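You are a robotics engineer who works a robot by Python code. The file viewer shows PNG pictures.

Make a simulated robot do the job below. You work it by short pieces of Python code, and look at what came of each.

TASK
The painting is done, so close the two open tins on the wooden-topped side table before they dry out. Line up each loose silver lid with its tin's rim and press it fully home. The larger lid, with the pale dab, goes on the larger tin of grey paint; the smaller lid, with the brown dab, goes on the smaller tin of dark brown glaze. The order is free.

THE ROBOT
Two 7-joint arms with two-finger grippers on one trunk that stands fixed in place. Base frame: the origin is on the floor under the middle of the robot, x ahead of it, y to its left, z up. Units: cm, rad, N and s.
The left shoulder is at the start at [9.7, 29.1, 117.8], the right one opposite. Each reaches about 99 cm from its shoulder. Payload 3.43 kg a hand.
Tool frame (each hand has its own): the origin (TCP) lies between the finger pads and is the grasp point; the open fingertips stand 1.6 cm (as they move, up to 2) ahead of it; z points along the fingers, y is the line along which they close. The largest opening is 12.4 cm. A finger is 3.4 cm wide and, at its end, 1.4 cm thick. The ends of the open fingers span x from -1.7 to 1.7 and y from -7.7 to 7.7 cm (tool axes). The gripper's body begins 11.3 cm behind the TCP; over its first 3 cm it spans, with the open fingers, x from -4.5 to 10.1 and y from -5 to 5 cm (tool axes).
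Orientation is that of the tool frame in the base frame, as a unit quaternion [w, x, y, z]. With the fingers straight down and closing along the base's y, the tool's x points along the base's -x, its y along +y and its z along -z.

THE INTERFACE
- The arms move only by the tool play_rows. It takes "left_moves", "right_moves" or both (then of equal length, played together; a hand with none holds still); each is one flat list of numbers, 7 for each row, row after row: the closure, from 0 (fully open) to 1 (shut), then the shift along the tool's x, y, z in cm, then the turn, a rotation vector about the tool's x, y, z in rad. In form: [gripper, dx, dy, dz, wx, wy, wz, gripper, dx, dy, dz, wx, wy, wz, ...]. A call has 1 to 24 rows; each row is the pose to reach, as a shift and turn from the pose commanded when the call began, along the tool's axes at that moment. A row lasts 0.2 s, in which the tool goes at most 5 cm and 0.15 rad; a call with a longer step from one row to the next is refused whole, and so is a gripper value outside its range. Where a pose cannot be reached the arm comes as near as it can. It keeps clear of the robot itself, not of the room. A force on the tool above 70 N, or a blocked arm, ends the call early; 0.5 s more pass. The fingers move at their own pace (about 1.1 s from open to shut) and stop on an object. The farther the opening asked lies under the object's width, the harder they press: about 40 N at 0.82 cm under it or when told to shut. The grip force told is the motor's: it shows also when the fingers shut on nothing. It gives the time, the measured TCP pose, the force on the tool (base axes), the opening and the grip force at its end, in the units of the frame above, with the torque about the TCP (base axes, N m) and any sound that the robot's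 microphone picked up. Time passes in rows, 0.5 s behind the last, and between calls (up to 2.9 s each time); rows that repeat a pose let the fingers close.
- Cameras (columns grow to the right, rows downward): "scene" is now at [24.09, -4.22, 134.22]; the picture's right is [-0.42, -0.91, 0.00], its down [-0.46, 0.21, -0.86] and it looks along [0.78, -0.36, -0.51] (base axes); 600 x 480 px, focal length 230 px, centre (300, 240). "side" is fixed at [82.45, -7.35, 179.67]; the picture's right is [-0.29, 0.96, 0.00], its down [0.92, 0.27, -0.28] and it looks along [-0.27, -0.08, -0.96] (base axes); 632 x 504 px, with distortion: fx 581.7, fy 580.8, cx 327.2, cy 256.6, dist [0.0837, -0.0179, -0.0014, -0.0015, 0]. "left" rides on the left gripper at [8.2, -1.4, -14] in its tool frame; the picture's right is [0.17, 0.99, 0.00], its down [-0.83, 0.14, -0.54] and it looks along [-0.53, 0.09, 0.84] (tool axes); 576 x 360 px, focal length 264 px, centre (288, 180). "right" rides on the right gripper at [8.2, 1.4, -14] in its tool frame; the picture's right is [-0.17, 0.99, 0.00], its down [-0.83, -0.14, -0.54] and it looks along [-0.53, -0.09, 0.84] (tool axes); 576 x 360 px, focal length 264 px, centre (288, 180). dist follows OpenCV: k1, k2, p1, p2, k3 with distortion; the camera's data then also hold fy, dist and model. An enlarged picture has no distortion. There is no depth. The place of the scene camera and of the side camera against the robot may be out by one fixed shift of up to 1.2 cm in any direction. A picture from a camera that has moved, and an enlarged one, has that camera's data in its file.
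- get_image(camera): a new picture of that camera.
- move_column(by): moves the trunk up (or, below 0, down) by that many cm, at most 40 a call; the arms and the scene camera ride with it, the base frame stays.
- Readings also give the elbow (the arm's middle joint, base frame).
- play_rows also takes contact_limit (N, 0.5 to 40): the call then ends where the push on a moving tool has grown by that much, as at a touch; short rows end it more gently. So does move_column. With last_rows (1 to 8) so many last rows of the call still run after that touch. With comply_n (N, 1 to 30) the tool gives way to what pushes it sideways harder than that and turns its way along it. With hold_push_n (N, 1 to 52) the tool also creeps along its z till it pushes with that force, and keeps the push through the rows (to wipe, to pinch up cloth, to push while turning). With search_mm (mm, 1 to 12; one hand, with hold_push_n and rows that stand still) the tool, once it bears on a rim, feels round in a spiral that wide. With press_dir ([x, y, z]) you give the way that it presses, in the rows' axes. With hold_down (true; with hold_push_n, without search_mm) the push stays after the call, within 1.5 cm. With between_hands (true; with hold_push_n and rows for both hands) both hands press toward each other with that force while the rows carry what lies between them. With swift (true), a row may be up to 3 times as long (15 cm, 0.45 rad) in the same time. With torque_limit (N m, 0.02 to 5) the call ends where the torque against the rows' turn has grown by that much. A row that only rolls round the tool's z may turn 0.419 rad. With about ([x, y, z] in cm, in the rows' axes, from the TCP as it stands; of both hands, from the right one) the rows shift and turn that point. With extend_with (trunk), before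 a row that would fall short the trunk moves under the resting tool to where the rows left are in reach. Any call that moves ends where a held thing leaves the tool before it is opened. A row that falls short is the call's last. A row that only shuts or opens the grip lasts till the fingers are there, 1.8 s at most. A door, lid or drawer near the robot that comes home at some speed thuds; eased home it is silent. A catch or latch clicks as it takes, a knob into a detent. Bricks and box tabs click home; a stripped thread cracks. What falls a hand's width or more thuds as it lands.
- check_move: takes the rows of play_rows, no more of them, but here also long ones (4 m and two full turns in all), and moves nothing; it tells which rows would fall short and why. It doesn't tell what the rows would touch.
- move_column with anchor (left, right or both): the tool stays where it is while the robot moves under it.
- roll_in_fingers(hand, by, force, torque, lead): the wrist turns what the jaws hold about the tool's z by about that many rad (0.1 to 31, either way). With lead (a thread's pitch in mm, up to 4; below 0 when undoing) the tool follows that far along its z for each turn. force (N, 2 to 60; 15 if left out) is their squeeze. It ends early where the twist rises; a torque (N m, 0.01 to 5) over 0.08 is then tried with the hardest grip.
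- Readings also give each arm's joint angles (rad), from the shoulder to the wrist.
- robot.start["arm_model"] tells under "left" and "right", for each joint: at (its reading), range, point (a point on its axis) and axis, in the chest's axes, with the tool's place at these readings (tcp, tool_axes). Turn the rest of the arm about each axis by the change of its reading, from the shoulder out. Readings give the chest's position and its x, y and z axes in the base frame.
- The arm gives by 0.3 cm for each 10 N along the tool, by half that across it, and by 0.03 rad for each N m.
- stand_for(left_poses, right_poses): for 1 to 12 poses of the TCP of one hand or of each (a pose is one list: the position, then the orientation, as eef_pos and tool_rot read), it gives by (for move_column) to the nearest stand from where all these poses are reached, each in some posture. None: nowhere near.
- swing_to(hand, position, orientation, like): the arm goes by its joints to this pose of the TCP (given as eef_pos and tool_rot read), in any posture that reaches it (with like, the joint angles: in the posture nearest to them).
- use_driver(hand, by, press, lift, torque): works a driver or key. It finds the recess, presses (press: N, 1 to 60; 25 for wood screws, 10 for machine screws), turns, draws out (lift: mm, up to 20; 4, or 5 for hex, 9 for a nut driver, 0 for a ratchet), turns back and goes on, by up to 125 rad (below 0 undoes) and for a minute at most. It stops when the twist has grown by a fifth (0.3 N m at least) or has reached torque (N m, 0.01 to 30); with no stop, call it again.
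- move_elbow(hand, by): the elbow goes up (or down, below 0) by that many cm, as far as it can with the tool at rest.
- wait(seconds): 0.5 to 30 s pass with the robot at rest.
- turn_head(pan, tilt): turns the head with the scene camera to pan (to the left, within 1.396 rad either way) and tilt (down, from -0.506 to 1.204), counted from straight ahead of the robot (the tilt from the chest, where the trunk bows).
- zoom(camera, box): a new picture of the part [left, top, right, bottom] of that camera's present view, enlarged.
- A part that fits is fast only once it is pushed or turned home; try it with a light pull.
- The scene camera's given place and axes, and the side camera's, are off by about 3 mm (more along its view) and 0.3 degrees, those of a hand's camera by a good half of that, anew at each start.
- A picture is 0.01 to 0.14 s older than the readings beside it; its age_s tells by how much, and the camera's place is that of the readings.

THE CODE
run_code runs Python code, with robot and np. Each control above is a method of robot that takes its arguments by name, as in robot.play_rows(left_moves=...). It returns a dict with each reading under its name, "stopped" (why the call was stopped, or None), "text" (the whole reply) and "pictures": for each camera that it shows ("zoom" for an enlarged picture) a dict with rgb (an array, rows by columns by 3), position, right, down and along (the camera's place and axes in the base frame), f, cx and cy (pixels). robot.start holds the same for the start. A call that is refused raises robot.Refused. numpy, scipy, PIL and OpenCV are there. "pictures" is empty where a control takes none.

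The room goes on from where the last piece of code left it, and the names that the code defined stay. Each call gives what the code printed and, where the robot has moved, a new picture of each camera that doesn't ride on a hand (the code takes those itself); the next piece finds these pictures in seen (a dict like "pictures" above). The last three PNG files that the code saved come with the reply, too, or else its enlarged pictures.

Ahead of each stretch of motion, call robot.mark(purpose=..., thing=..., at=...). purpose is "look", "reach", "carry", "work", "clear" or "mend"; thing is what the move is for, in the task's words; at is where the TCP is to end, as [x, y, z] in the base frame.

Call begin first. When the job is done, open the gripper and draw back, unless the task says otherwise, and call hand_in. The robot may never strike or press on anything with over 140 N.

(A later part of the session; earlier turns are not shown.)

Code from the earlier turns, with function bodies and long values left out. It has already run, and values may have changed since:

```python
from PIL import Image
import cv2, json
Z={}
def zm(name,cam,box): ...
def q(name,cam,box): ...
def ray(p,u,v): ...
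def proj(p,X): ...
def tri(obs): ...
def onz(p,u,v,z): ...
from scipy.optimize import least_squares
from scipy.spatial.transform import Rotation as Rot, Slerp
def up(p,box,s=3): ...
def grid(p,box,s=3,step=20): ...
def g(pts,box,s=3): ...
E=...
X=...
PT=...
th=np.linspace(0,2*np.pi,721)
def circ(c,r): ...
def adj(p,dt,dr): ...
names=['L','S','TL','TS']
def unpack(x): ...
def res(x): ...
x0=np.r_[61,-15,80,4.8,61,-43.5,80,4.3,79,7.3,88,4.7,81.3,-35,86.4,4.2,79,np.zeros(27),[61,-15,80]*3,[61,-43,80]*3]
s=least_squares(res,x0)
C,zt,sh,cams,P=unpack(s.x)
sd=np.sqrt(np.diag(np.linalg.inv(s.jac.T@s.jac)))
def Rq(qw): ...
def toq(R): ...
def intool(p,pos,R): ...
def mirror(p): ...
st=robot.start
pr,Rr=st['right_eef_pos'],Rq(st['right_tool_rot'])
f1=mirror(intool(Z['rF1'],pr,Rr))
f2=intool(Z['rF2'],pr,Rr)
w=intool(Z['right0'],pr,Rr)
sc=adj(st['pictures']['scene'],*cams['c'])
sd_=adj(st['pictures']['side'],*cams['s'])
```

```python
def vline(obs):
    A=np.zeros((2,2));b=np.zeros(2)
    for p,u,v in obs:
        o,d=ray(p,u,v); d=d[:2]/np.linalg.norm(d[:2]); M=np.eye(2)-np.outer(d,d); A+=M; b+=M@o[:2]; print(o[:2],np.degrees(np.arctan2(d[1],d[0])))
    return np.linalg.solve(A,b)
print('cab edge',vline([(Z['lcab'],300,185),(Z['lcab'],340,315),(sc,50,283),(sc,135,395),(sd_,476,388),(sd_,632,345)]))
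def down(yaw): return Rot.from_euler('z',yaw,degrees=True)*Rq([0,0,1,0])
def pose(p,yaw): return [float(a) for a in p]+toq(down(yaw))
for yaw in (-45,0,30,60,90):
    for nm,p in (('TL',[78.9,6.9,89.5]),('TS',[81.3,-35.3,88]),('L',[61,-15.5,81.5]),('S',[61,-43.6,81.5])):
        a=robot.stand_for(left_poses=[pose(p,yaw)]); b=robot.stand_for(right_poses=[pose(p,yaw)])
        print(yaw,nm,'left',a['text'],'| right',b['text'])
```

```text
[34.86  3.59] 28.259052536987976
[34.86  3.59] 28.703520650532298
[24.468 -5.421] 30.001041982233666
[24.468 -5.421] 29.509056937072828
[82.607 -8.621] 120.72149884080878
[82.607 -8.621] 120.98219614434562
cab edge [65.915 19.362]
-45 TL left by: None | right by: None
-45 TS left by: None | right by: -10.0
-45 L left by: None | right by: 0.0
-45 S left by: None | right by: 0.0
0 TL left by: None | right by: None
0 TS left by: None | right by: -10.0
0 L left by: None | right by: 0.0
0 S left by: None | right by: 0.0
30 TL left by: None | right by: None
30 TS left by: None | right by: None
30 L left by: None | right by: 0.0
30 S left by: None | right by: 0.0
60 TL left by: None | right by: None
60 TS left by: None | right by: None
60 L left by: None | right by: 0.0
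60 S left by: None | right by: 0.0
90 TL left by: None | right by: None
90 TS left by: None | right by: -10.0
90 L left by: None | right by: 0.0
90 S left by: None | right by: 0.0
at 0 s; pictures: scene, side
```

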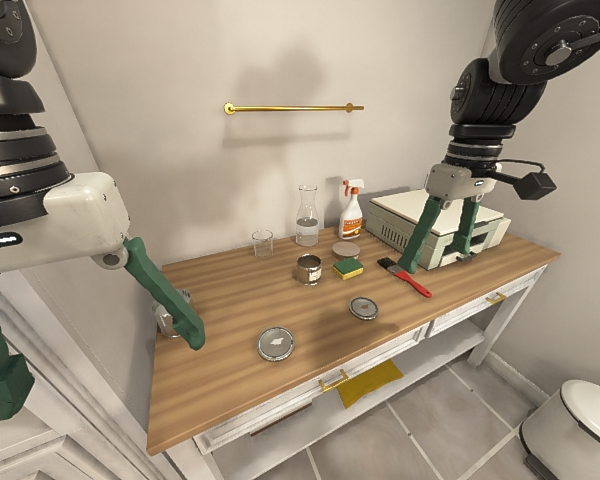

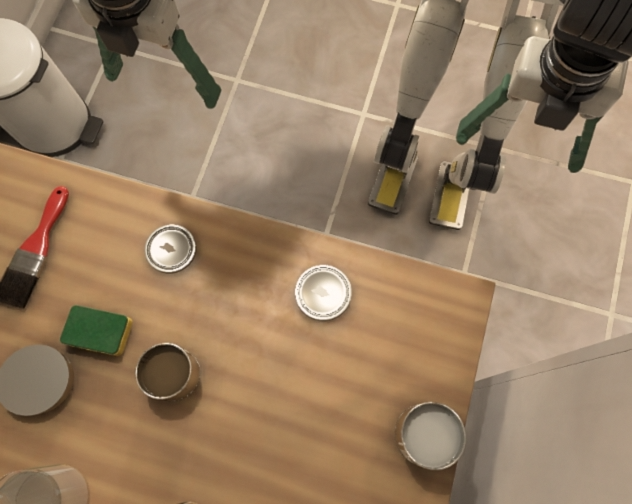

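```python
AM=st['arm_model']
chest0=(np.array(st['chest position']),np.array(st['chest axes']).T)
def fk(h,qv,chest=chest0):
    m=AM[h]; R=np.eye(3); t=np.zeros(3); pts=[]
    for i in range(7):
        p=np.array(m['point'][i]); a=np.array(m['axis'][i]); a=a/np.linalg.norm(a)
        pts.append(R@p+t)
        Ri=cv2.Rodrigues(a*(qv[i]-m['at'][i]))[0]
        t=R@(p-Ri@p)+t; R=R@Ri
    tcp=R@np.array(m['tcp'])+t; Rt=R@np.array(m['tool_axes']).T
    c,A=chest
    return c+A@tcp,A@Rt,np.array([c+A@p for p in pts])
for h in ('left','right'):
    p,R,pts=fk(h,st[h+'_joint angles']); print(p,toq(Rot.from_matrix(R))); print(pts)
def ori(yaw,pitch,flip=False):
    R=Rot.from_euler('z',yaw,degrees=True)*Rot.from_euler('y',-pitch,degrees=True)*Rq([0,0,1,0])
    return R*Rot.from_euler('z',np.pi) if flip else R
def ik(h,p,R,q0,chest=chest0,w=0.02,mg=0.03):
    rg=np.array(AM[h]['range']); Rm=R.as_matrix(); q0=np.clip(q0,rg[:,0]+mg+1e-4,rg[:,1]-mg-1e-4)
    def f(qv):
        a,B,_=fk(h,qv,chest); return np.r_[a-p,30*cv2.Rodrigues(B@Rm.T)[0].ravel(),w*(qv-q0)]
    s=least_squares(f,q0,bounds=(rg[:,0]+mg,rg[:,1]-mg),max_nfev=80)
    return s.x,np.linalg.norm(s.fun[:6])
PL={'TL':[78.9,6.9,89.5],'TS':[81.3,-35.3,88],'L':[61,-15.5,81.5],'S':[61,-43.6,81.5]}
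for h,nm,yaws in (('left','TL',(-45,-20,0)),('left','L',(-60,-40,-20)),('right','TL',(0,25,45)),('right','TS',(-20,0,20))):
  for flip in (False,True):
    for yaw in yaws:
        print(h,nm,flip,yaw,[ (pt,robot.stand_for(**{h+'_poses':[PL[nm]+toq(ori(yaw,pt,flip))]})['by']) for pt in (0,5,10,15,20,25,30,40)])
```

```text
[ 43.214   4.959 113.667] [-0.0002670480806223928, -0.0004354811554938138, 0.999999778792432, -0.00042597719765393013]
[[  9.736  21.64  117.823]
 [  9.738  29.14  117.823]
 [ 17.995  31.395 125.573]
 [ 37.725  33.519 144.06 ]
 [ 37.836   5.839 144.055]
 [ 43.224   4.982 138.169]
 [ 43.218   4.977 132.663]]
[ 45.537 -42.221 110.14 ] [0.0003047665396352554, 0.000551555903004378, 0.9999998003698228, -4.651619613964036e-05]
[[  9.728 -21.57  117.823]
 [  9.726 -29.06  117.823]
 [ 11.579 -37.071 125.925]
 [ 18.906 -54.704 145.188]
 [ 41.241 -39.    140.616]
 [ 45.528 -42.22  134.639]
 [ 45.529 -42.22  129.142]]
left TL False -45 [(0, None), (5, None), (10, 0.0), (15, -20.0), (20, -20.0), (25, -20.0), (30, -10.0), (40, 0.0)]
left TL False -20 [(0, None), (5, None), (10, 0.0), (15, -20.0), (20, -20.0), (25, -20.0), (30, -10.0), (40, 0.0)]
left TL False 0 [(0, None), (5, None), (10, 0.0), (15, -20.0), (20, -20.0), (25, -20.0), (30, -10.0), (40, 0.0)]
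left TL True -45 [(0, None), (5, -10.0), (10, 0.0), (15, -20.0), (20, -20.0), (25, -20.0), (30, -10.0), (40, 0.0)]
left TL True -20 [(0, None), (5, None), (10, 0.0), (15, -20.0), (20, -20.0), (25, -20.0), (30, -10.0), (40, 0.0)]
left TL True 0 [(0, None), (5, None), (10, 0.0), (15, -20.0), (20, -20.0), (25, -20.0), (30, -10.0), (40, 0.0)]
left L False -60 [(0, None), (5, None), (10, None), (15, -10.0), (20, -10.0), (25, 0.0), (30, 0.0), (40, 0.0)]
left L False -40 [(0, None), (5, None), (10, None), (15, 0.0), (20, -10.0), (25, 0.0), (30, 0.0), (40, 0.0)]
left L False -20 [(0, None), (5, None), (10, None), (15, None), (20, 10.0), (25, 10.0), (30, 10.0), (40, 0.0)]
left L True -60 [(0, None), (5, None), (10, None), (15, 10.0), (20, -10.0), (25, 0.0), (30, 0.0), (40, 0.0)]
left L True -40 [(0, None), (5, None), (10, None), (15, 0.0), (20, -10.0), (25, 0.0), (30, 0.0), (40, 0.0)]
left L True -20 [(0, None), (5, None), (10, None), (15, None), (20, 10.0), (25, 0.0), (30, -10.0), (40, 0.0)]
right TL False 0 [(0, None), (5, None), (10, None), (15, None), (20, None), (25, None), (30, 0.0), (40, -10.0)]
right TL False 25 [(0, None), (5, None), (10, None), (15, None), (20, None), (25, -10.0), (30, -20.0), (40, -20.0)]
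right TL False 45 [(0, None), (5, None), (10, None), (15, None), (20, None), (25, -20.0), (30, -20.0), (40, -20.0)]
right TL True 0 [(0, None), (5, None), (10, None), (15, None), (20, None), (25, None), (30, 0.0), (40, -10.0)]
right TL True 25 [(0, None), (5, None), (10, None), (15, None), (20, None), (25, -20.0), (30, -20.0), (40, -20.0)]
right TL True 45 [(0, None), (5, None), (10, None), (15, None), (20, None), (25, -20.0), (30, -20.0), (40, -20.0)]
right TS False -20 [(0, None), (5, -20.0), (10, -20.0), (15, -20.0), (20, -20.0), (25, -10.0), (30, -10.0), (40, 0.0)]
right TS False 0 [(0, -10.0), (5, -20.0), (10, -20.0), (15, -20.0), (20, -20.0), (25, -10.0), (30, -10.0), (40, 0.0)]
right TS False 20 [(0, None), (5, -20.0), (10, -20.0), (15, -20.0), (20, -20.0), (25, -20.0), (30, -10.0), (40, 0.0)]
right TS True -20 [(0, -10.0), (5, -20.0), (10, -20.0), (15, -20.0), (20, -20.0), (25, -10.0), (30, -10.0), (40, 0.0)]
right TS True 0 [(0, -10.0), (5, -20.0), (10, -20.0), (15, -20.0), (20, -20.0), (25, -10.0), (30, -10.0), (40, 0.0)]
right TS True 20 [(0, -10.0), (5, -20.0), (10, -20.0), (15, -20.0), (20, -20.0), (25, -20.0), (30, -10.0), (40, 0.0)]
at 0 s; pictures: scene, side
```

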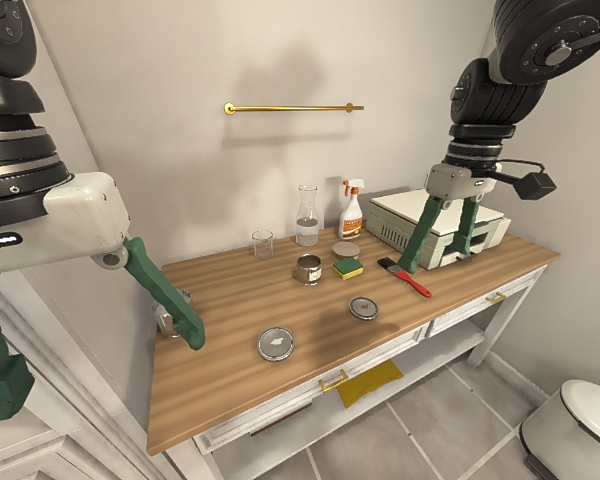

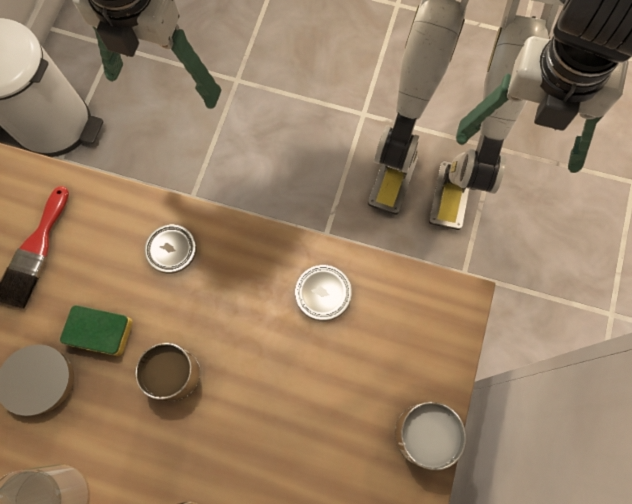

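```python
def rel(p0,R0,p,R,g): return [float(g)]+[float(a) for a in R0.inv().apply(np.array(p)-p0)]+[float(a) for a in (R0.inv()*R).as_rotvec()]
for h,nm,yaw,pt in (('right','TL',28,25),('right','TL',28,20),('right','TS',0,10),('right','S',0,10),('left','TL',0,15),('left','L',-40,15)):
    p0=np.array(st[h+'_eef_pos']);R0=Rq(st[h+'_tool_rot'])
    r=robot.check_move(**{h+'_moves':rel(p0,R0,PL[nm],ori(yaw,pt),0)}); print(h,nm,yaw,pt,r['text'])
print(r.keys())
for yaw in (15,25,35):
    print(yaw,[(pt,robot.stand_for(right_poses=[PL['TL']+toq(ori(yaw,pt)),[78.9,6.9,93]+toq(ori(yaw,pt))])['by']) for pt in (20,22,24,26,28,30,32,34)])
for h,nm,yaw,pt in (('left','TL',0,15),('left','TL',0,20),('left','TL',-20,15),('left','L',-40,15),('left','L',-40,20),('right','TL',28,30)):
    qv=np.array(st[h+'_joint angles']); p0=np.array(st[h+'_eef_pos']);R0=Rq(st[h+'_tool_rot']); sl=Slerp([0,1],Rot.concatenate([R0,ori(yaw,pt)]))
    for t in np.linspace(0.1,1,10): qv,e=ik(h,p0+(np.array(PL[nm])-p0)*t,sl(t),qv)
    print(h,nm,yaw,pt,qv,round(e,2)); print(fk(h,qv)[2][3:6])
```

```text
right TL 28 25 right hand would fall short: row 1 (row 1: joint 2, 5 at its end (1 is at the shoulder); short by 35.2 cm and 0.367 rad; another posture of the arm reaches the last pose; with extend_with the robot looks for a place from which the rows are in reach)
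right TL 28 20 right hand would fall short: row 1 (row 1: joint 2, 5 at its end (1 is at the shoulder); short by 36.8 cm and 0.332 rad; no clear posture reaches the last pose from here; it does with the tool turned by [0.244, -0.087, 0.07] rad about the base axes; with extend_with the robot looks for a place from which the rows are in reach)
right TS 0 10 right hand would fall short: row 1 (row 1: joint 2, 5 at its end (1 is at the shoulder); short by 9.5 cm and 0.035 rad; another posture of the arm reaches the last pose; with extend_with the robot looks for a place from which the rows are in reach)
right S 0 10 every row is in reach
left TL 0 15 left hand would fall short: row 1 (row 1: joint 1, 7 at its end (1 is at the shoulder); short by 37.2 cm and 0.227 rad; another posture of the arm reaches the last pose; with extend_with the robot looks for a place from which the rows are in reach)
left L -40 15 left hand would fall short: row 1 (row 1: joint 1, 7 at its end (1 is at the shoulder); short by 31.6 cm and 0.559 rad; another posture of the arm reaches the last pose; with extend_with the robot looks for a place from which the rows are in reach)
dict_keys(['stopped', 'text', 'left hand would fall short', 'pictures'])
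15 [(20, None), (22, None), (24, None), (26, None), (28, 0.0), (30, -20.0), (32, 0.0), (34, 0.0)]
25 [(20, None), (22, None), (24, None), (26, -10.0), (28, -20.0), (30, -20.0), (32, -20.0), (34, -20.0)]
35 [(20, None), (22, None), (24, -10.0), (26, -20.0), (28, -20.0), (30, -20.0), (32, -20.0), (34, -20.0)]
left TL 0 15 [ 2.672 -0.149 -2.536  1.314 -0.612  0.355 -2.972] 7.14
[[ 44.122  21.627 133.701]
 [ 61.157   5.606 118.891]
 [ 66.41    5.519 112.824]]
left TL 0 20 [ 2.677 -0.154 -2.536  1.352 -0.623  0.259 -2.972] 6.1
[[ 44.007  21.425 133.853]
 [ 60.297   5.308 118.327]
 [ 65.39    5.308 112.123]]
left TL -20 15 [ 2.764 -0.182 -2.536  1.51  -0.55   0.209 -2.972] 14.44
[[ 42.286  20.363 136.65 ]
 [ 56.463   4.211 119.206]
 [ 61.222   3.69  112.763]]
left L -40 15 [ 2.778 -0.371 -2.521  1.625 -0.196  0.184 -2.972] 12.84
[[ 40.086  13.434 135.8  ]
 [ 49.468  -2.164 114.946]
 [ 52.341  -5.09  108.047]]
left L -40 20 [ 2.775 -0.371 -2.457  1.701 -0.31   0.014 -2.972] 12.34
[[ 40.025  13.28  135.768]
 [ 46.701  -2.901 114.326]
 [ 49.302  -5.251 107.105]]
right TL 28 30 [-1.117  2.536  1.595  1.752 -0.696 -0.363  1.948] 18.37
[[ 42.831 -48.353 113.068]
 [ 57.03  -24.629 111.671]
 [ 58.893 -18.918 106.343]]
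at 0 s; pictures: scene, side
```

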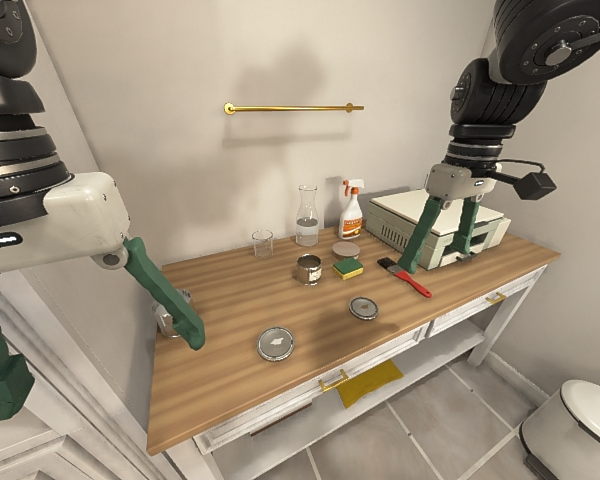

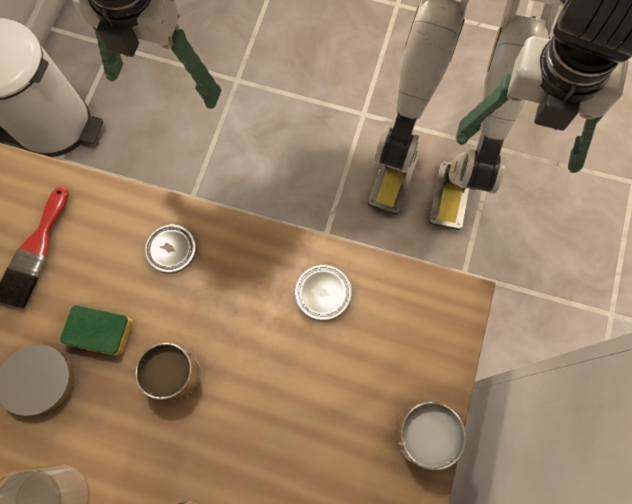

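```python
rng=np.random.default_rng(0)
def sols(h,p,R,chest=chest0,n=40,mg=0.03):
    rg=np.array(AM[h]['range']); out=[]
    for i in range(n):
        qv,e=ik(h,np.array(p),R,rng.uniform(rg[:,0],rg[:,1]),chest,w=0.005,mg=mg)
        if e<0.1: out.append((np.min(np.minimum(qv-rg[:,0],rg[:,1]-qv)),qv))
    out.sort(key=lambda a:-a[0]); return out
def chestat(dz,dx=0,db=0): return (chest0[0]+[dx,0,dz],Rot.from_euler('y',db,degrees=True).as_matrix()@chest0[1])
for ch,lab in ((chest0,'0'),(chestat(-10,1,3),'-10')):
  for h,nm,yaw,pt in (('right','S',-10,15),('right','TS',0,15),('right','L',20,28),('right','TL',30,28),('left','L',-40,20),('left','TL',0,20)):
    o=sols(h,PL[nm],ori(yaw,pt),ch,n=30)
    print(lab,h,nm,yaw,pt,len(o))
    for m,qv in o[:1]+o[len(o)//2:len(o)//2+1]+o[-1:]: print('   ',round(m,2),qv,fk(h,qv,ch)[2][3])
```

```text
0 right S -10 15 10
    0.4 [ 2.464  0.96  -2.17   1.827 -1.046 -0.147  2.57 ] [ 33.432 -59.072 123.127]
    0.15 [-1.006  2.115  1.466  1.795 -1.285 -0.257  2.487] [ 32.324 -60.348 116.711]
    0.03 [ 1.901  1.02  -1.334  1.771 -1.436 -0.34   2.442] [ 31.904 -60.217 112.501]
0 right TS 0 15 11
    0.22 [ 2.274  0.424 -1.812  0.831 -1.247  0.096  2.011] [ 45.959 -42.05  120.858]
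    0.06 [ 2.143  0.418 -1.4    0.72  -1.403 -0.21   1.832] [ 46.17  -41.807 117.403]
    0.03 [ 1.758  0.137  0.284  0.692 -1.436 -1.711  1.151] [ 45.783 -35.197 105.453]
0 right L 20 28 20
    0.25 [ 2.023  0.605 -1.605  1.986 -1.221 -0.565  2.494] [ 42.825 -48.308 112.839]
    0.05 [ 1.821  0.591 -1.32   1.966 -1.412 -0.643  2.439] [ 41.649 -47.929 107.066]
    0.03 [-1.122  2.536  1.541  1.986 -1.223 -0.567  2.492] [ 42.782 -48.353 112.735]
0 right TL 30 28 11
    0.26 [ 2.081 -0.118 -1.301  0.76  -1.204 -0.4    1.765] [ 47.501 -21.474 115.315]
    0.06 [ 1.561 -0.343 -0.205  1.    -0.648 -1.503  0.525] [ 41.075 -15.522  99.804]
    0.03 [ 1.516 -0.368 -0.223  1.055 -0.359 -1.534  0.255] [ 39.942 -14.576  98.641]
0 left L -40 20 7
    0.21 [ 2.068 -0.193 -1.608  1.191 -1.237 -0.301  2.202] [ 46.683  18.612 113.932]
    0.13 [ 1.966 -0.194 -1.439  1.154 -1.338 -0.449  2.11 ] [ 46.198  18.599 110.722]
    0.07 [ 1.901 -0.202 -1.326  1.13  -1.398 -0.551  2.054] [ 45.677  18.35  108.719]
0 left TL 0 20 10
    0.2 [ 1.55  -0.2   -0.49   1.13   0.603 -1.788 -0.079] [41.835 20.016 98.396]
    0.04 [ 2.145  0.006 -1.383  0.799 -1.428 -0.392  2.3  ] [ 48.237  26.219 117.459]
    0.03 [ 1.729 -0.232 -0.024  0.794 -1.436 -1.719  1.616] [ 44.954  20.199 104.755]
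-10 right S -10 15 13
    0.35 [-0.288  2.204  0.819  1.917 -1.117  0.033  2.648] [ 31.835 -58.711 120.523]
    0.03 [ 2.465  1.042 -1.74   1.879 -1.433 -0.092  2.574] [ 32.27  -60.698 112.547]
    0.03 [-0.018  2.535  0.215  1.96  -0.581  0.167  2.814] [ 32.965 -50.448 130.891]
-10 right TS 0 15 1
    0.19 [ 2.689  0.363 -2.373  1.032 -1.007  0.522  2.314] [ 44.525 -40.638 122.237]
    0.19 [ 2.689  0.363 -2.373  1.032 -1.007  0.522  2.314] [ 44.525 -40.638 122.237]
    0.19 [ 2.689  0.363 -2.373  1.032 -1.007  0.522  2.314] [ 44.525 -40.638 122.237]
-10 right L 20 28 8
    0.1 [ 2.306  0.602 -1.573  2.095 -1.366 -0.36   2.684] [ 44.075 -48.21  110.546]
    0.04 [ 2.247  0.6   -1.493  2.089 -1.428 -0.378  2.675] [ 44.201 -48.163 108.829]
    0.03 [ 2.241  0.6   -1.484  2.089 -1.434 -0.38   2.674] [ 44.213 -48.152 108.652]
-10 right TL 30 28 9
    0.29 [ 2.468 -0.111 -1.716  0.889 -1.158  0.062  2.105] [ 47.529 -21.66  116.515]
    0.13 [ 2.322 -0.123 -1.331  0.78  -1.338 -0.266  1.889] [ 48.2   -21.233 112.28 ]
    0.03 [ 2.203 -0.164 -0.961  0.704 -1.436 -0.613  1.721] [ 48.228 -20.199 108.863]
-10 left L -40 20 6
    0.16 [ 2.346 -0.187 -1.6    1.292 -1.307 -0.115  2.353] [ 47.612  18.834 112.262]
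    0.08 [ 2.281 -0.189 -1.502  1.266 -1.387 -0.2    2.308] [ 47.79   18.768 110.17 ]
    0.04 [ 2.246 -0.192 -1.448  1.252 -1.429 -0.248  2.285] [ 47.815  18.656 109.042]
-10 left TL 0 20 6
    0.1 [ 2.521  0.    -1.794  0.925 -1.362  0.093  2.512] [ 47.652  26.004 118.409]
    0.06 [ 2.488  0.003 -1.709  0.897 -1.411  0.021  2.473] [ 47.927  26.06  117.421]
    0.03 [ 1.723 -0.195 -0.439  1.216  0.39  -1.975  0.095] [44.977 20.321 92.355]
at 0 s; pictures: none, as the robot has not moved
```

```python
qS=np.array([2.464,0.96,-2.17,1.827,-1.046,-0.147,2.57]); qTS=np.array([2.274,0.424,-1.812,0.831,-1.247,0.096,2.011]); qTL=np.array([2.081,-0.118,-1.301,0.76,-1.204,-0.4,1.765])
for nm,q0,yaws,pts in (('TS',qTS,(-15,-5,5),(8,10,12,15,18)),('TL',qTL,(20,30,40),(22,24,26,28,30))):
    for yaw in yaws:
        row=[]
        for pt in pts:
            qv=q0.copy(); dirn=np.array(PL[nm])-[9.7,-29.1,0]; dirn[2]=0; dirn/=np.linalg.norm(dirn); m=None
            for d in np.arange(-3,8,0.5):
                qv,e=ik('right',np.array(PL[nm])+dirn*d,ori(yaw,pt),qv)
                if e>0.05: break
                m=d
            row.append((pt,m))
        print(nm,yaw,row)
qh,e=ik('right',np.array([59,-43.5,91]),ori(-5,14),qS); print(qh,e)
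qa=np.array(st['right_joint angles'])
for t in np.linspace(0,1,9):
    p,R,pts=fk('right',qa+(qh-qa)*t); print(round(t,2),p,R[:,2],pts[3])
q('cF','scene',[392,250,424,280]);q('cF2','scene',[448,228,480,260]);q('cF3','scene',[165,305,215,355])
Image.fromarray(np.hstack([Z['cF']['rgb'],Z['cF2']['rgb'],Z['cF3']['rgb']])).save('a.png')
```

```text
TS -15 [(8, np.float64(1.0)), (10, np.float64(2.0)), (12, np.float64(3.5)), (15, np.float64(5.0)), (18, np.float64(6.5))]
TS -5 [(8, np.float64(1.5)), (10, np.float64(2.5)), (12, np.float64(3.5)), (15, np.float64(5.0)), (18, np.float64(7.0))]
TS 5 [(8, np.float64(1.5)), (10, np.float64(2.5)), (12, np.float64(3.5)), (15, np.float64(5.5)), (18, np.float64(7.0))]
TL 20 [(22, np.float64(1.0)), (24, np.float64(2.0)), (26, np.float64(5.0)), (28, np.float64(5.5)), (30, np.float64(6.5))]
TL 30 [(22, np.float64(2.0)), (24, np.float64(3.0)), (26, np.float64(4.0)), (28, np.float64(4.5)), (30, np.float64(5.5))]
TL 40 [(22, np.float64(2.5)), (24, np.float64(3.5)), (26, np.float64(4.5)), (28, np.float64(5.5)), (30, np.float64(6.5))]
[ 2.496  1.058 -1.868  1.909 -1.361 -0.05   2.498] 6.857651799072378e-06
0.0 [ 45.537 -42.221 110.14 ] [ 0.001 -0.    -1.   ] [ 18.906 -54.704 145.188]
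0.12 [ 44.311 -50.66  109.646] [ 0.127  0.059 -0.99 ] [ 11.925 -59.594 141.353]
0.25 [ 42.931 -55.712 105.992] [ 0.211  0.135 -0.968] [  7.561 -63.447 135.249]
0.38 [ 43.04  -56.857 100.498] [ 0.254  0.22  -0.942] [  6.506 -66.089 128.281]
0.5 [ 45.012 -54.589  95.021] [ 0.257  0.294 -0.92 ] [  8.745 -67.431 122.017]
0.62 [ 48.207 -50.284  90.953] [ 0.231  0.33  -0.915] [ 13.571 -67.48  117.845]
0.75 [ 51.777 -45.831  88.833] [ 0.199  0.297 -0.934] [ 19.761 -66.328 116.679]
0.88 [ 55.345 -43.116  88.734] [ 0.194  0.18  -0.964] [ 25.853 -64.129 118.802]
1.0 [ 59.  -43.5  91. ] [ 0.241 -0.021 -0.97 ] [ 30.451 -61.075 123.858]
at 0 s; pictures: a.png
```

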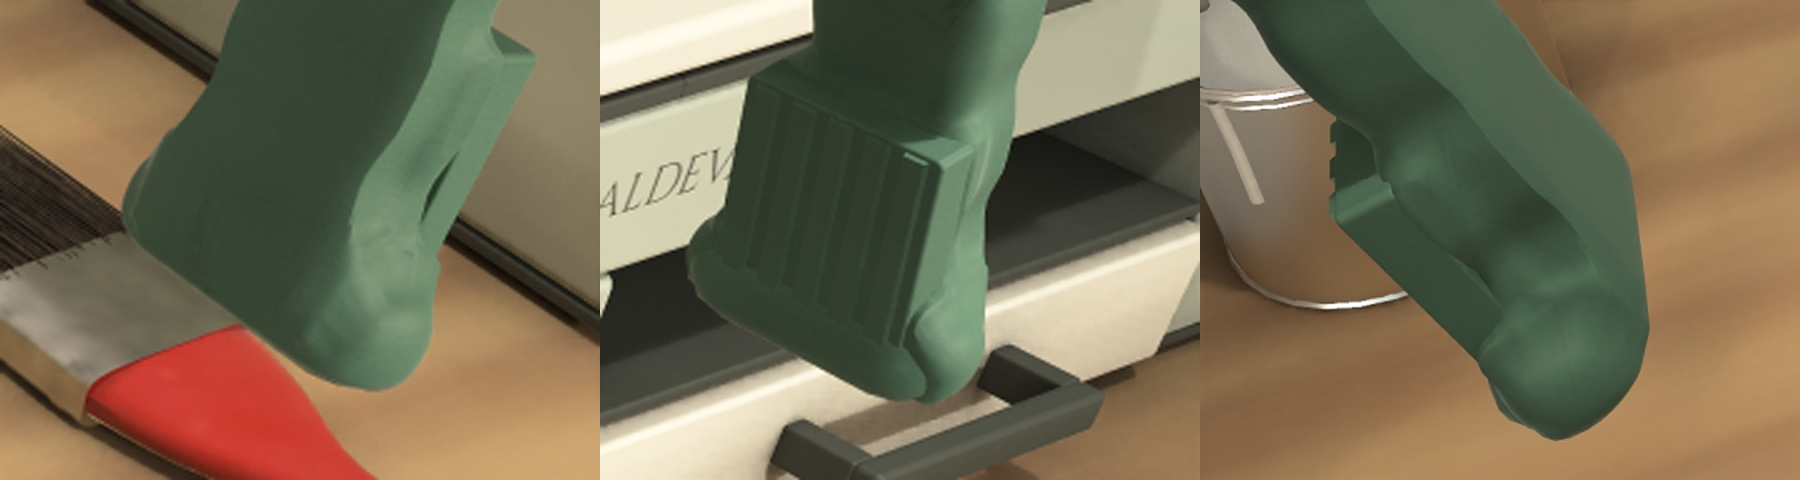

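```python
RS=ori(-5,13); hp=np.array([60.2,-43.5,89.5])
qh,e=ik('right',hp,RS,np.array([2.6,1.0,-2.15,1.85,-1.15,0,2.55])); print(qh,e)
def show(r):
    global last
    last=r
    print({k:v for k,v in r.items() if k not in ('text','pictures') and not k.startswith('left') and k not in('chest axes','head pan, tilt','trunk travel left (down, up)')})
robot.mark(purpose='reach',thing='smaller lid with the brown dab',at=[float(a) for a in hp])
r=robot.swing_to(hand='right',position=[float(a) for a in hp],orientation=toq(RS),like=[float(a) for a in qh]); print(r['text']); last=r
cp,cR=hp.copy(),RS
Z['r1']=robot.get_image(camera='right')['pictures']['right']
def zc(name,cam,c,rad,ref=None,m=8):
    p=ref if ref is not None else robot.get_image(camera=cam)['pictures'][cam]
    uv=proj(p,circ(c,rad)); H,W=p['rgb'].shape[:2]
    box=[max(0,int(uv[:,0].min()-m)),max(0,int(uv[:,1].min()-m)),min(W,int(uv[:,0].max()+m)),min(H,int(uv[:,1].max()+m))]
    return q(name,cam,box)
def over(p,cs,s=2):
    a=np.array(Image.fromarray(p['rgb']).resize((p['rgb'].shape[1]*s,p['rgb'].shape[0]*s),Image.BICUBIC))
    for c in cs:
        for u,v in proj(p,circ(c[:3],c[3]))[::10]: cv2.circle(a,(int(round(u*s-.5)),int(round(v*s-.5))),1,(255,0,0),-1)
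    return a
zc('r1S','right',C['S'][:3],4.4); zc('r1TS','right',C['TS'][:3],4.4,m=25)
Image.fromarray(over(Z['r1'],[C['S'],C['TS'],C['L']])).save('a.png'); Image.fromarray(over(Z['r1S'],[C['S']])).save('b.png')
```

```text
[ 2.605  0.993 -2.092  1.859 -1.223  0.     2.495] 1.2626591835697362e-06
clock: 7.5
left_eef_pos: [43.13, 4.86, 113.6]
left_tool_rot: [0.0, 0.0, 1.0, 0.001]
left_contact_force: [-0.4, 0.0, -0.7]
left_moment: [0.0, -0.01, -0.01]
left_finger_gap: 12.4
left_grasp_force: 0.1
left_joint angles: [2.923, 0.195, -1.573, 1.881, -1.463, 0.747, -2.985]
left_elbow: [38.04, 33.25, 143.96]
right_eef_pos: [60.24, -43.54, 89.44]
right_tool_rot: [0.113, 0.044, 0.993, -0.002]
right_contact_force: [-0.3, 0.3, 0.4]
right_moment: [0.02, -0.03, 0.02]
right_finger_gap: 12.38
right_grasp_force: 0.0
right_joint angles: [2.628, 0.986, -2.126, 1.859, -1.203, 0.014, 2.501]
right_elbow: [31.54, -59.63, 126.61]
trunk travel left (down, up): [-32.9, 26.2]
chest position: [8.08, 0.04, 118.94]
chest axes: [[0.826, 0.0, -0.5637], [0.0, 1.0, 0.0], [0.5637, 0.0, 0.826]]
head pan, tilt: [-0.433, 0.536]
at 8 s; pictures: scene, side, a.png, b.png
```

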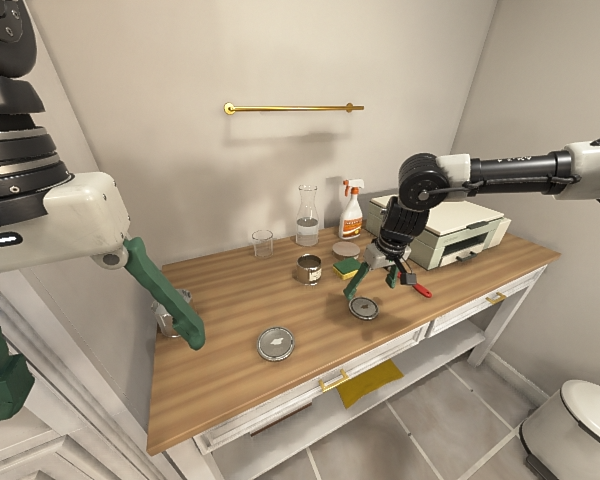

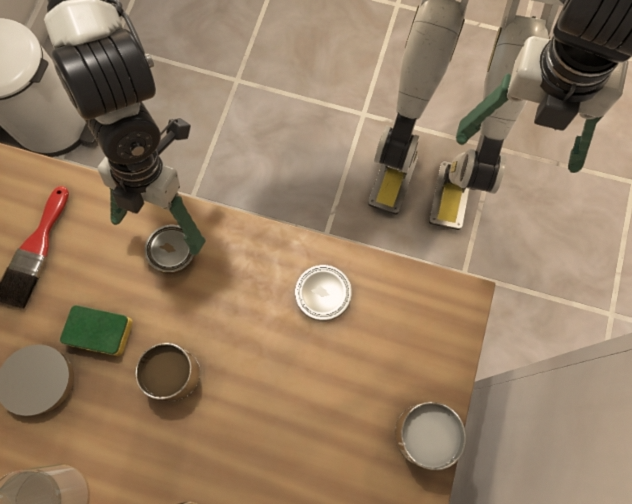

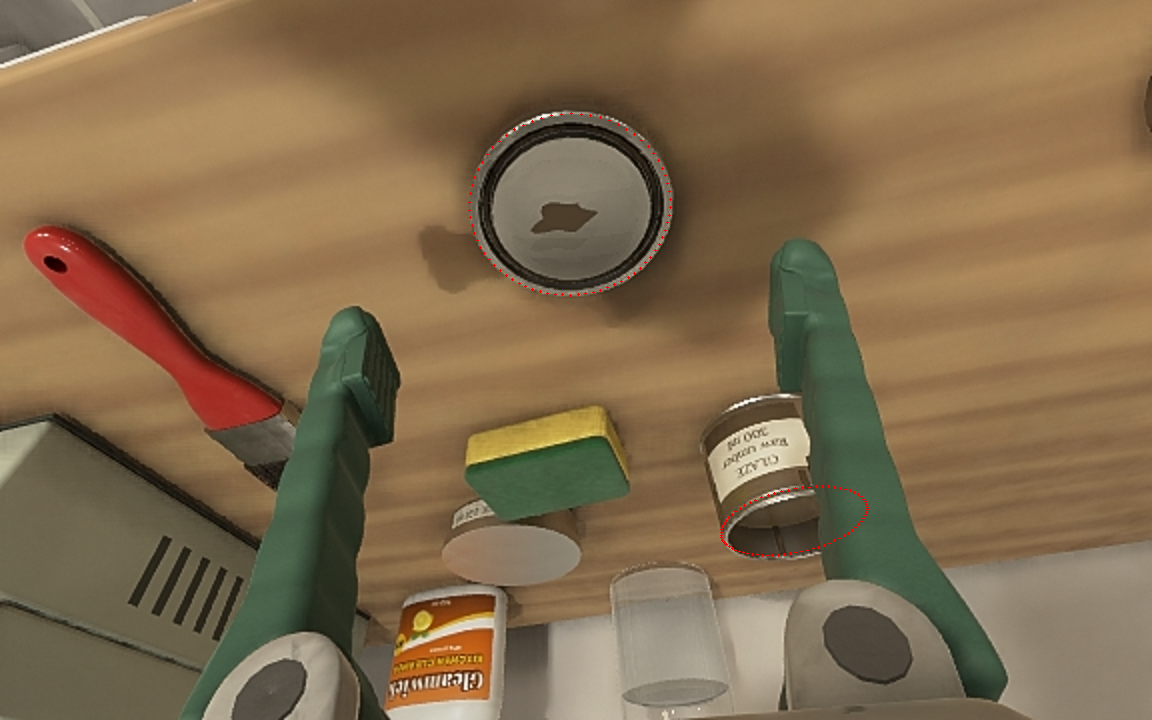

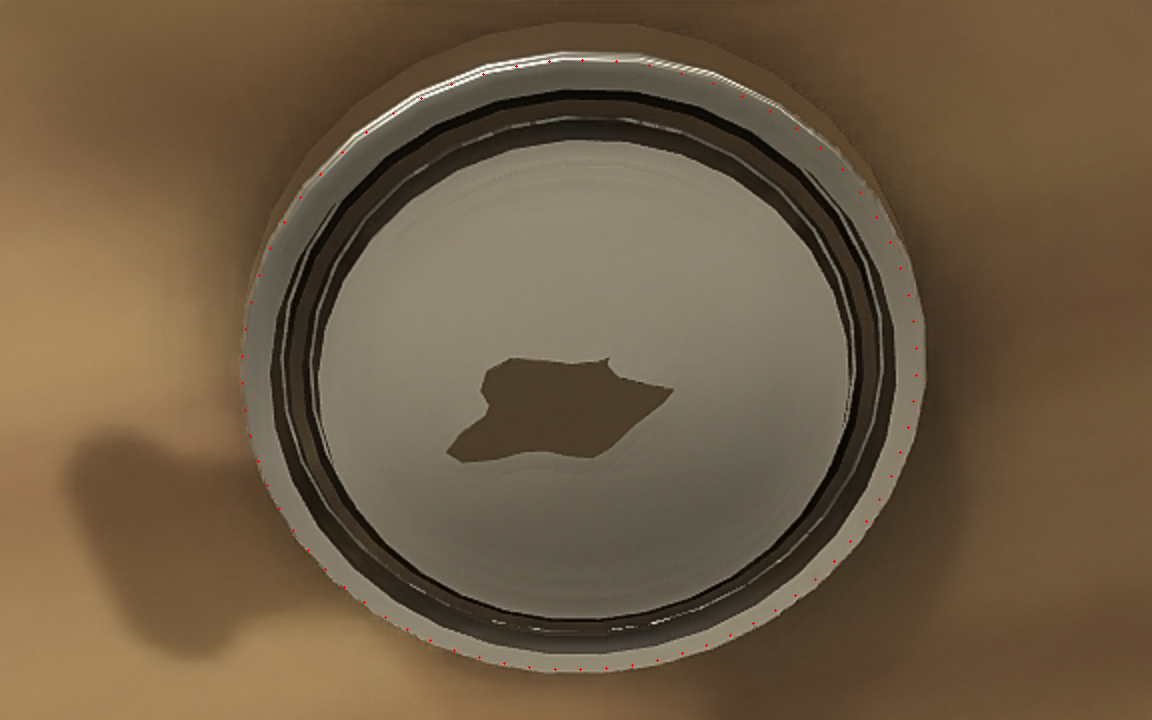

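```python
def adj(p,dt,dr,hand=False):
    o=dict(p)
    if hand:
        B=np.c_[p['right'],p['down'],p['along']]; dt=B@dt; dr=B@dr
    Rm=Rot.from_rotvec(dr).as_matrix(); o['position']=p['position']+dt
    for k in ('right','down','along'): o[k]=Rm@p[k]
    return o
def cam(k,cs=None): return adj(Z[k],*(cs or cams)[k[0]],hand=k[0] in 'lr')
X[('S','r1S')]=(121,25.5,463.5,337); X[('Sb','r1S')]=(None,11,None,None)
PT['Stip']['r1S']=(337.5,195); PT['Sc']['r1S']=(297,229.5); PT['Sn']['r1S']=(305,179)
def res(x):
    C,zt,sh,cs,P=unpack(x); r=[]
    for (n,k),pts in E.items():
        p=cam(k,cs); c=C[n]
        for u,v in pts: r.append((np.linalg.norm(onz(p,u,v,c[2])[:2]-c[:2])-c[3])/0.06)
    for (n,k),e in X.items():
        p=cam(k,cs); uv=proj(p,circ(C[n][:3],C[n][3])); m=[uv[:,0].min(),uv[:,1].min(),uv[:,0].max(),uv[:,1].max()]
        r+= [(a-b)/1.0 for a,b in zip(m,e) if b is not None]
    for n,o in PT.items():
        for k,uv in o.items(): r+=list(proj(cam(k,cs),P[n])[0]-uv)
    r+=list(sh/0.8)
    for i,c in enumerate('sclr'):
        s=1 if c in 'sc' else .55
        r+=list(x[20+6*i:23+6*i]/(0.25*s))+list(x[23+6*i:26+6*i]/(0.004*s))
    return np.array(r)
def ba():
    global s,C,zt,sh,cams,P
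    s=least_squares(res,s.x); C,zt,sh,cams,P=unpack(s.x); sd=np.sqrt(np.diag(np.linalg.inv(s.jac.T@s.jac)))
    print({n:C[n] for n in names},zt,cams['r'],sd[:17],np.abs(s.fun).max(),np.sqrt(np.mean(s.fun**2)),sep='\n')
ba()
way=[[61.4,-43.6,81.7],[62,-43.4,87],[68,-41,92],[80.5,-35.3,92],[81.7,-35.3,90],[82,-35.3,86.5]]
print(robot.check_move(right_moves=sum([rel(cp,cR,p,RS,0) for p in way],[]))['text'])
```

```text
{'L': array([ 60.929, -15.4  ,  80.627,   4.867]), 'S': array([ 60.883, -43.392,  80.586,   4.361]), 'TL': array([78.735,  6.871, 88.179,  4.75 ]), 'TS': array([ 81.102, -35.137,  86.595,   4.26 ])}
79.70208717753624
(array([ 0.059, -0.058,  0.268]), array([ 0.004,  0.002, -0.002]))
[0.126 0.112 0.157 0.016 0.115 0.118 0.149 0.016 0.164 0.133 0.143 0.017 0.146 0.115 0.141 0.014 0.154]
2.8077993550064093
0.7555410092116968
every row is in reach
at 8 s; pictures: scene, side
```

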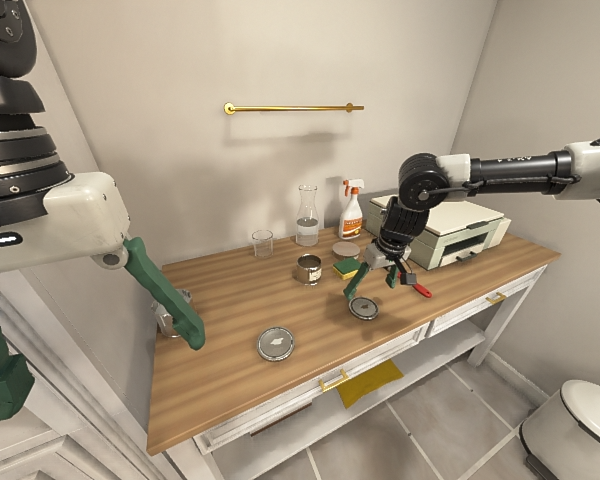

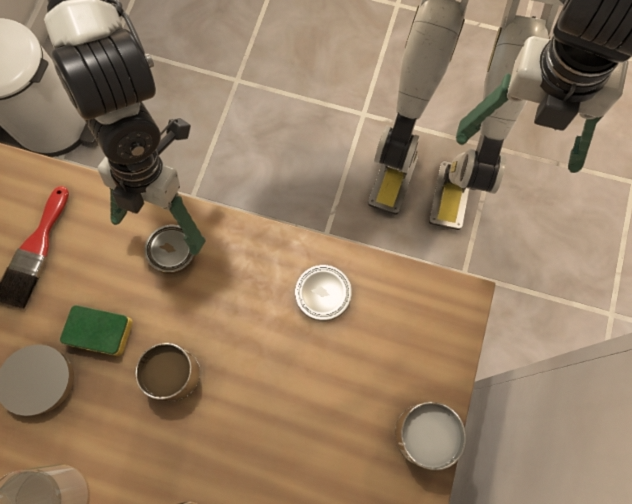

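```python
def meas(r=None):
    r=r or last; return np.array(r['right_eef_pos']),Rq(r['right_tool_rot'])
def play(ps,Rs,gs,**kw):
    global cp,cR
    n=len(ps)
    if isinstance(Rs,Rot) and Rs.single: Rs=[Rs]*n
    if np.isscalar(gs): gs=[gs]*n
    rows=sum([rel(cp,cR,ps[i],Rs[i],gs[i]) for i in range(n)],[])
    r=robot.play_rows(right_moves=rows,**kw); show(r)
    if r['stopped'] or 'hold_push_n' in kw or 'comply_n' in kw: cp,cR=meas(r)
    else: cp,cR=np.array(ps[-1],float),Rs[n-1]
    return r
def ease(n): t=np.arange(1,n+1)/n; return t*t*(3-2*t)
gp=np.array([61.3,-43.43,82.5])
robot.mark(purpose='reach',thing='smaller lid with the brown dab',at=[61.3,-43.43,81.9])
ps=[cp+(gp-cp)*np.array([min(1,t*1.25),min(1,t*1.25),t]) for t in (0.1,0.3,0.5,0.7,0.85,0.93,0.975,1)]+[gp-[0,0,0.08*i] for i in range(1,15)]
r=play(ps,RS,[0.05,0.1,0.16]+[0.16]*19,contact_limit=2.5)
Z['r2']=robot.get_image(camera='right')['pictures']['right']
Image.fromarray(over(cam('r2'),[C['S'],C['TS']])).save('a.png')
q('c2','scene',[334,278,394,338]); Image.fromarray(over(cam('c2'),[C['S']])).save('b.png')
```

```text
{'stopped': "stopped in row 17 (right hand): the force on the tool changed by as much as was asked; the commanded pose now lies on the row's line, as far along as the tool got", 'clock': 12.9, 'right_eef_pos': [61.3, -43.45, 82.1], 'right_tool_rot': [0.111, 0.045, 0.993, -0.006], 'right_contact_force': [-0.1, 0.2, 0.1], 'right_moment': [0.03, 0.01, 0.02], 'right_finger_gap': 10.36, 'right_grasp_force': 0.0, 'right_joint angles': [2.452, 0.953, -2.129, 1.782, -1.08, -0.082, 2.463], 'right_elbow': [33.52, -59.1, 122.83], "right joints allow a turn about the tool's z of": [0.524, -5.585], 'chest position': [8.07, 0.04, 118.94], 'stopped in row 17 (right hand)': "the force on the tool changed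 by as much as was asked; the commanded pose now lies on the row's line, as far along as the tool got"}
at 13 s; pictures: scene, side, a.png, b.png
```

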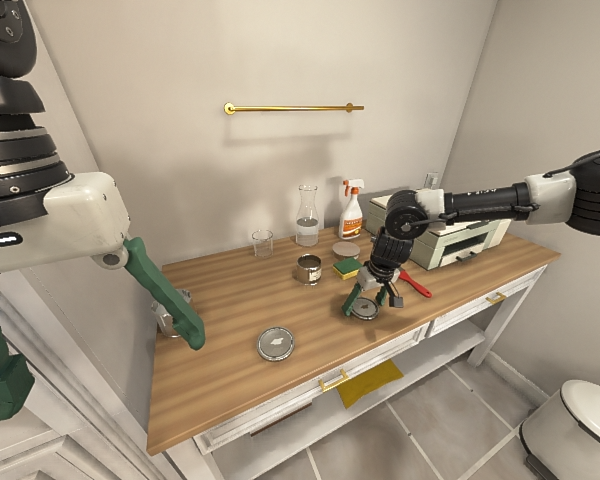

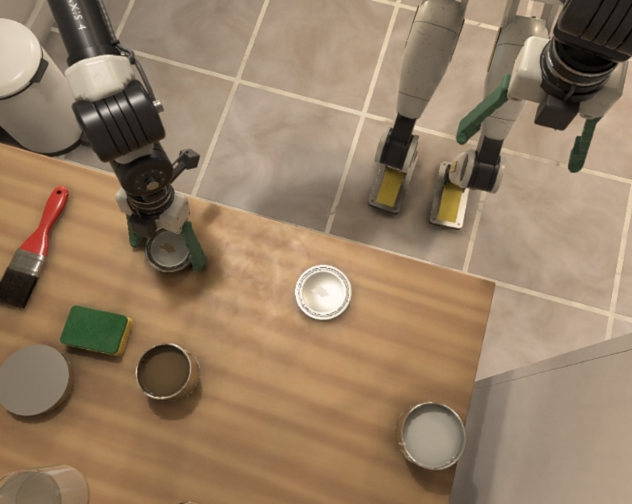

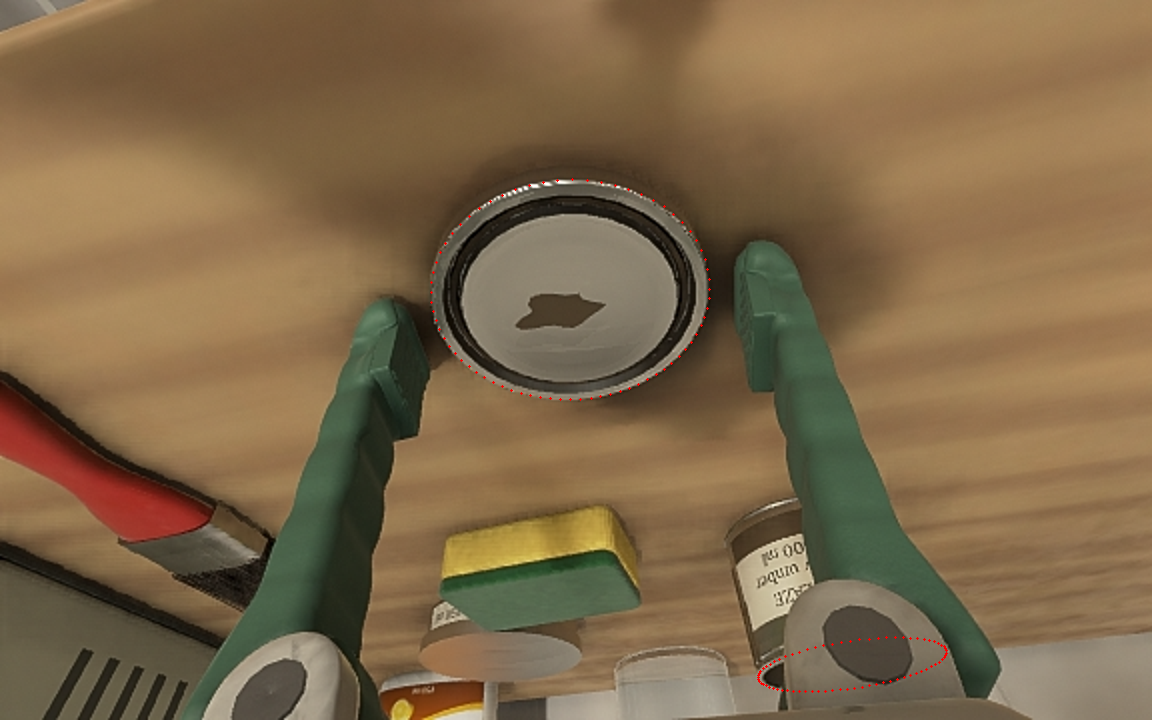

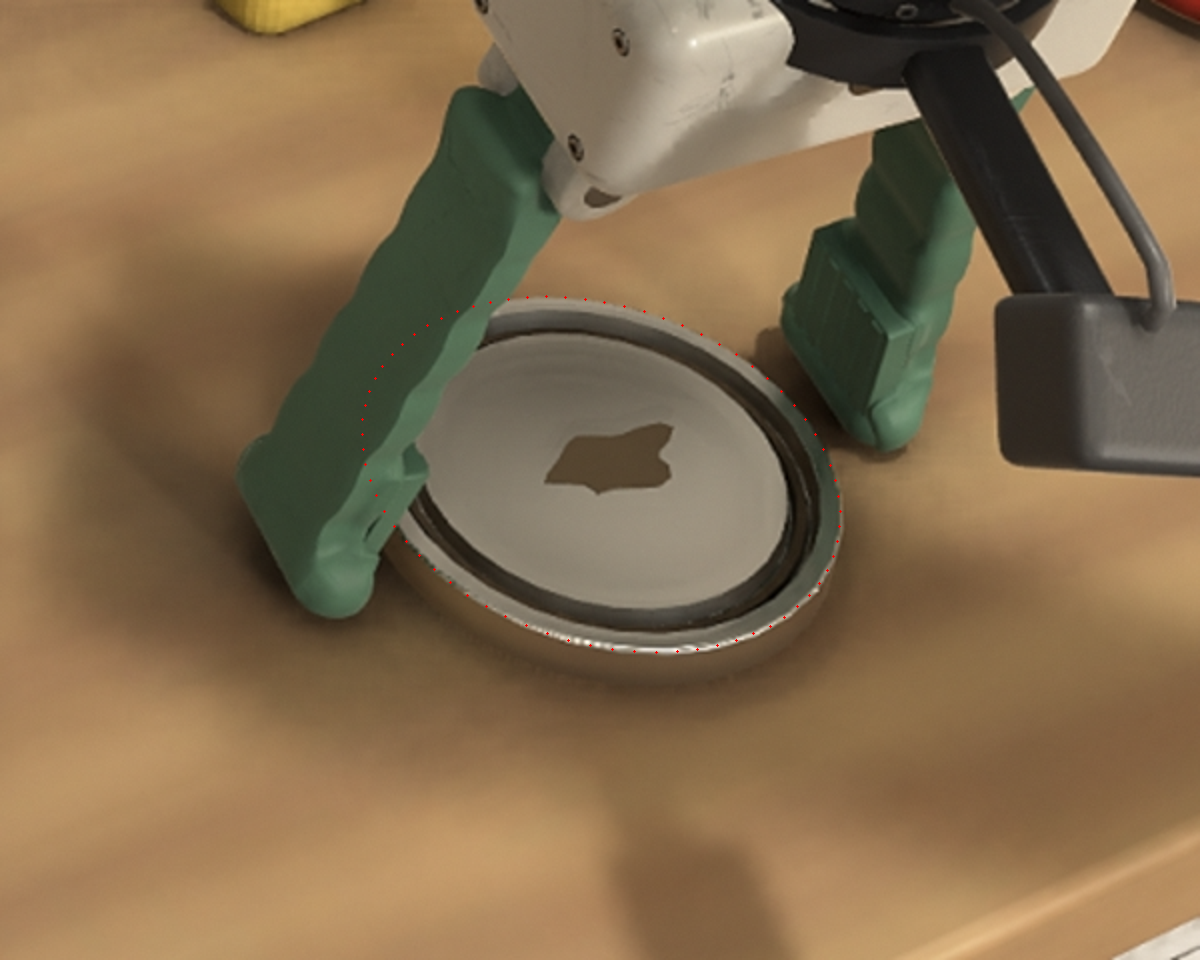

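```python
BOX=[200,70,372,215]
q('r2S','right',BOX)
robot.mark(purpose='reach',thing='smaller lid with the brown dab',at=[float(a) for a in cp])
r=play([cp]*2,cR,[0.28,0.39])
q('r3S','right',BOX); q('c3','scene',[334,278,394,338])
Image.fromarray(over(cam('r2S'),[C['S']])).save('a.png');Image.fromarray(over(cam('r3S'),[C['S']])).save('b.png');Image.fromarray(over(cam('c3'),[C['S']])).save('c.png')
```

```text
{'stopped': None, 'clock': 14.1, 'right_eef_pos': [61.21, -43.36, 82.18], 'right_tool_rot': [0.111, 0.045, 0.993, -0.006], 'right_contact_force': [-0.1, -1.8, 2.3], 'right_mean force': [-0.09, -0.14, 1.73], 'right_moment': [-0.02, -0.04, -0.04], 'right_finger_gap': 8.77, 'right_grasp_force': 37.1, 'right_joint angles': [2.454, 0.953, -2.128, 1.784, -1.082, -0.082, 2.461], 'right_elbow': [33.62, -58.83, 123.0], "right joints allow a turn about the tool's z of": [0.524, -5.585], 'chest position': [8.06, 0.06, 118.95]}
at 14 s; pictures: scene, side, a.png, b.png, c.png
```

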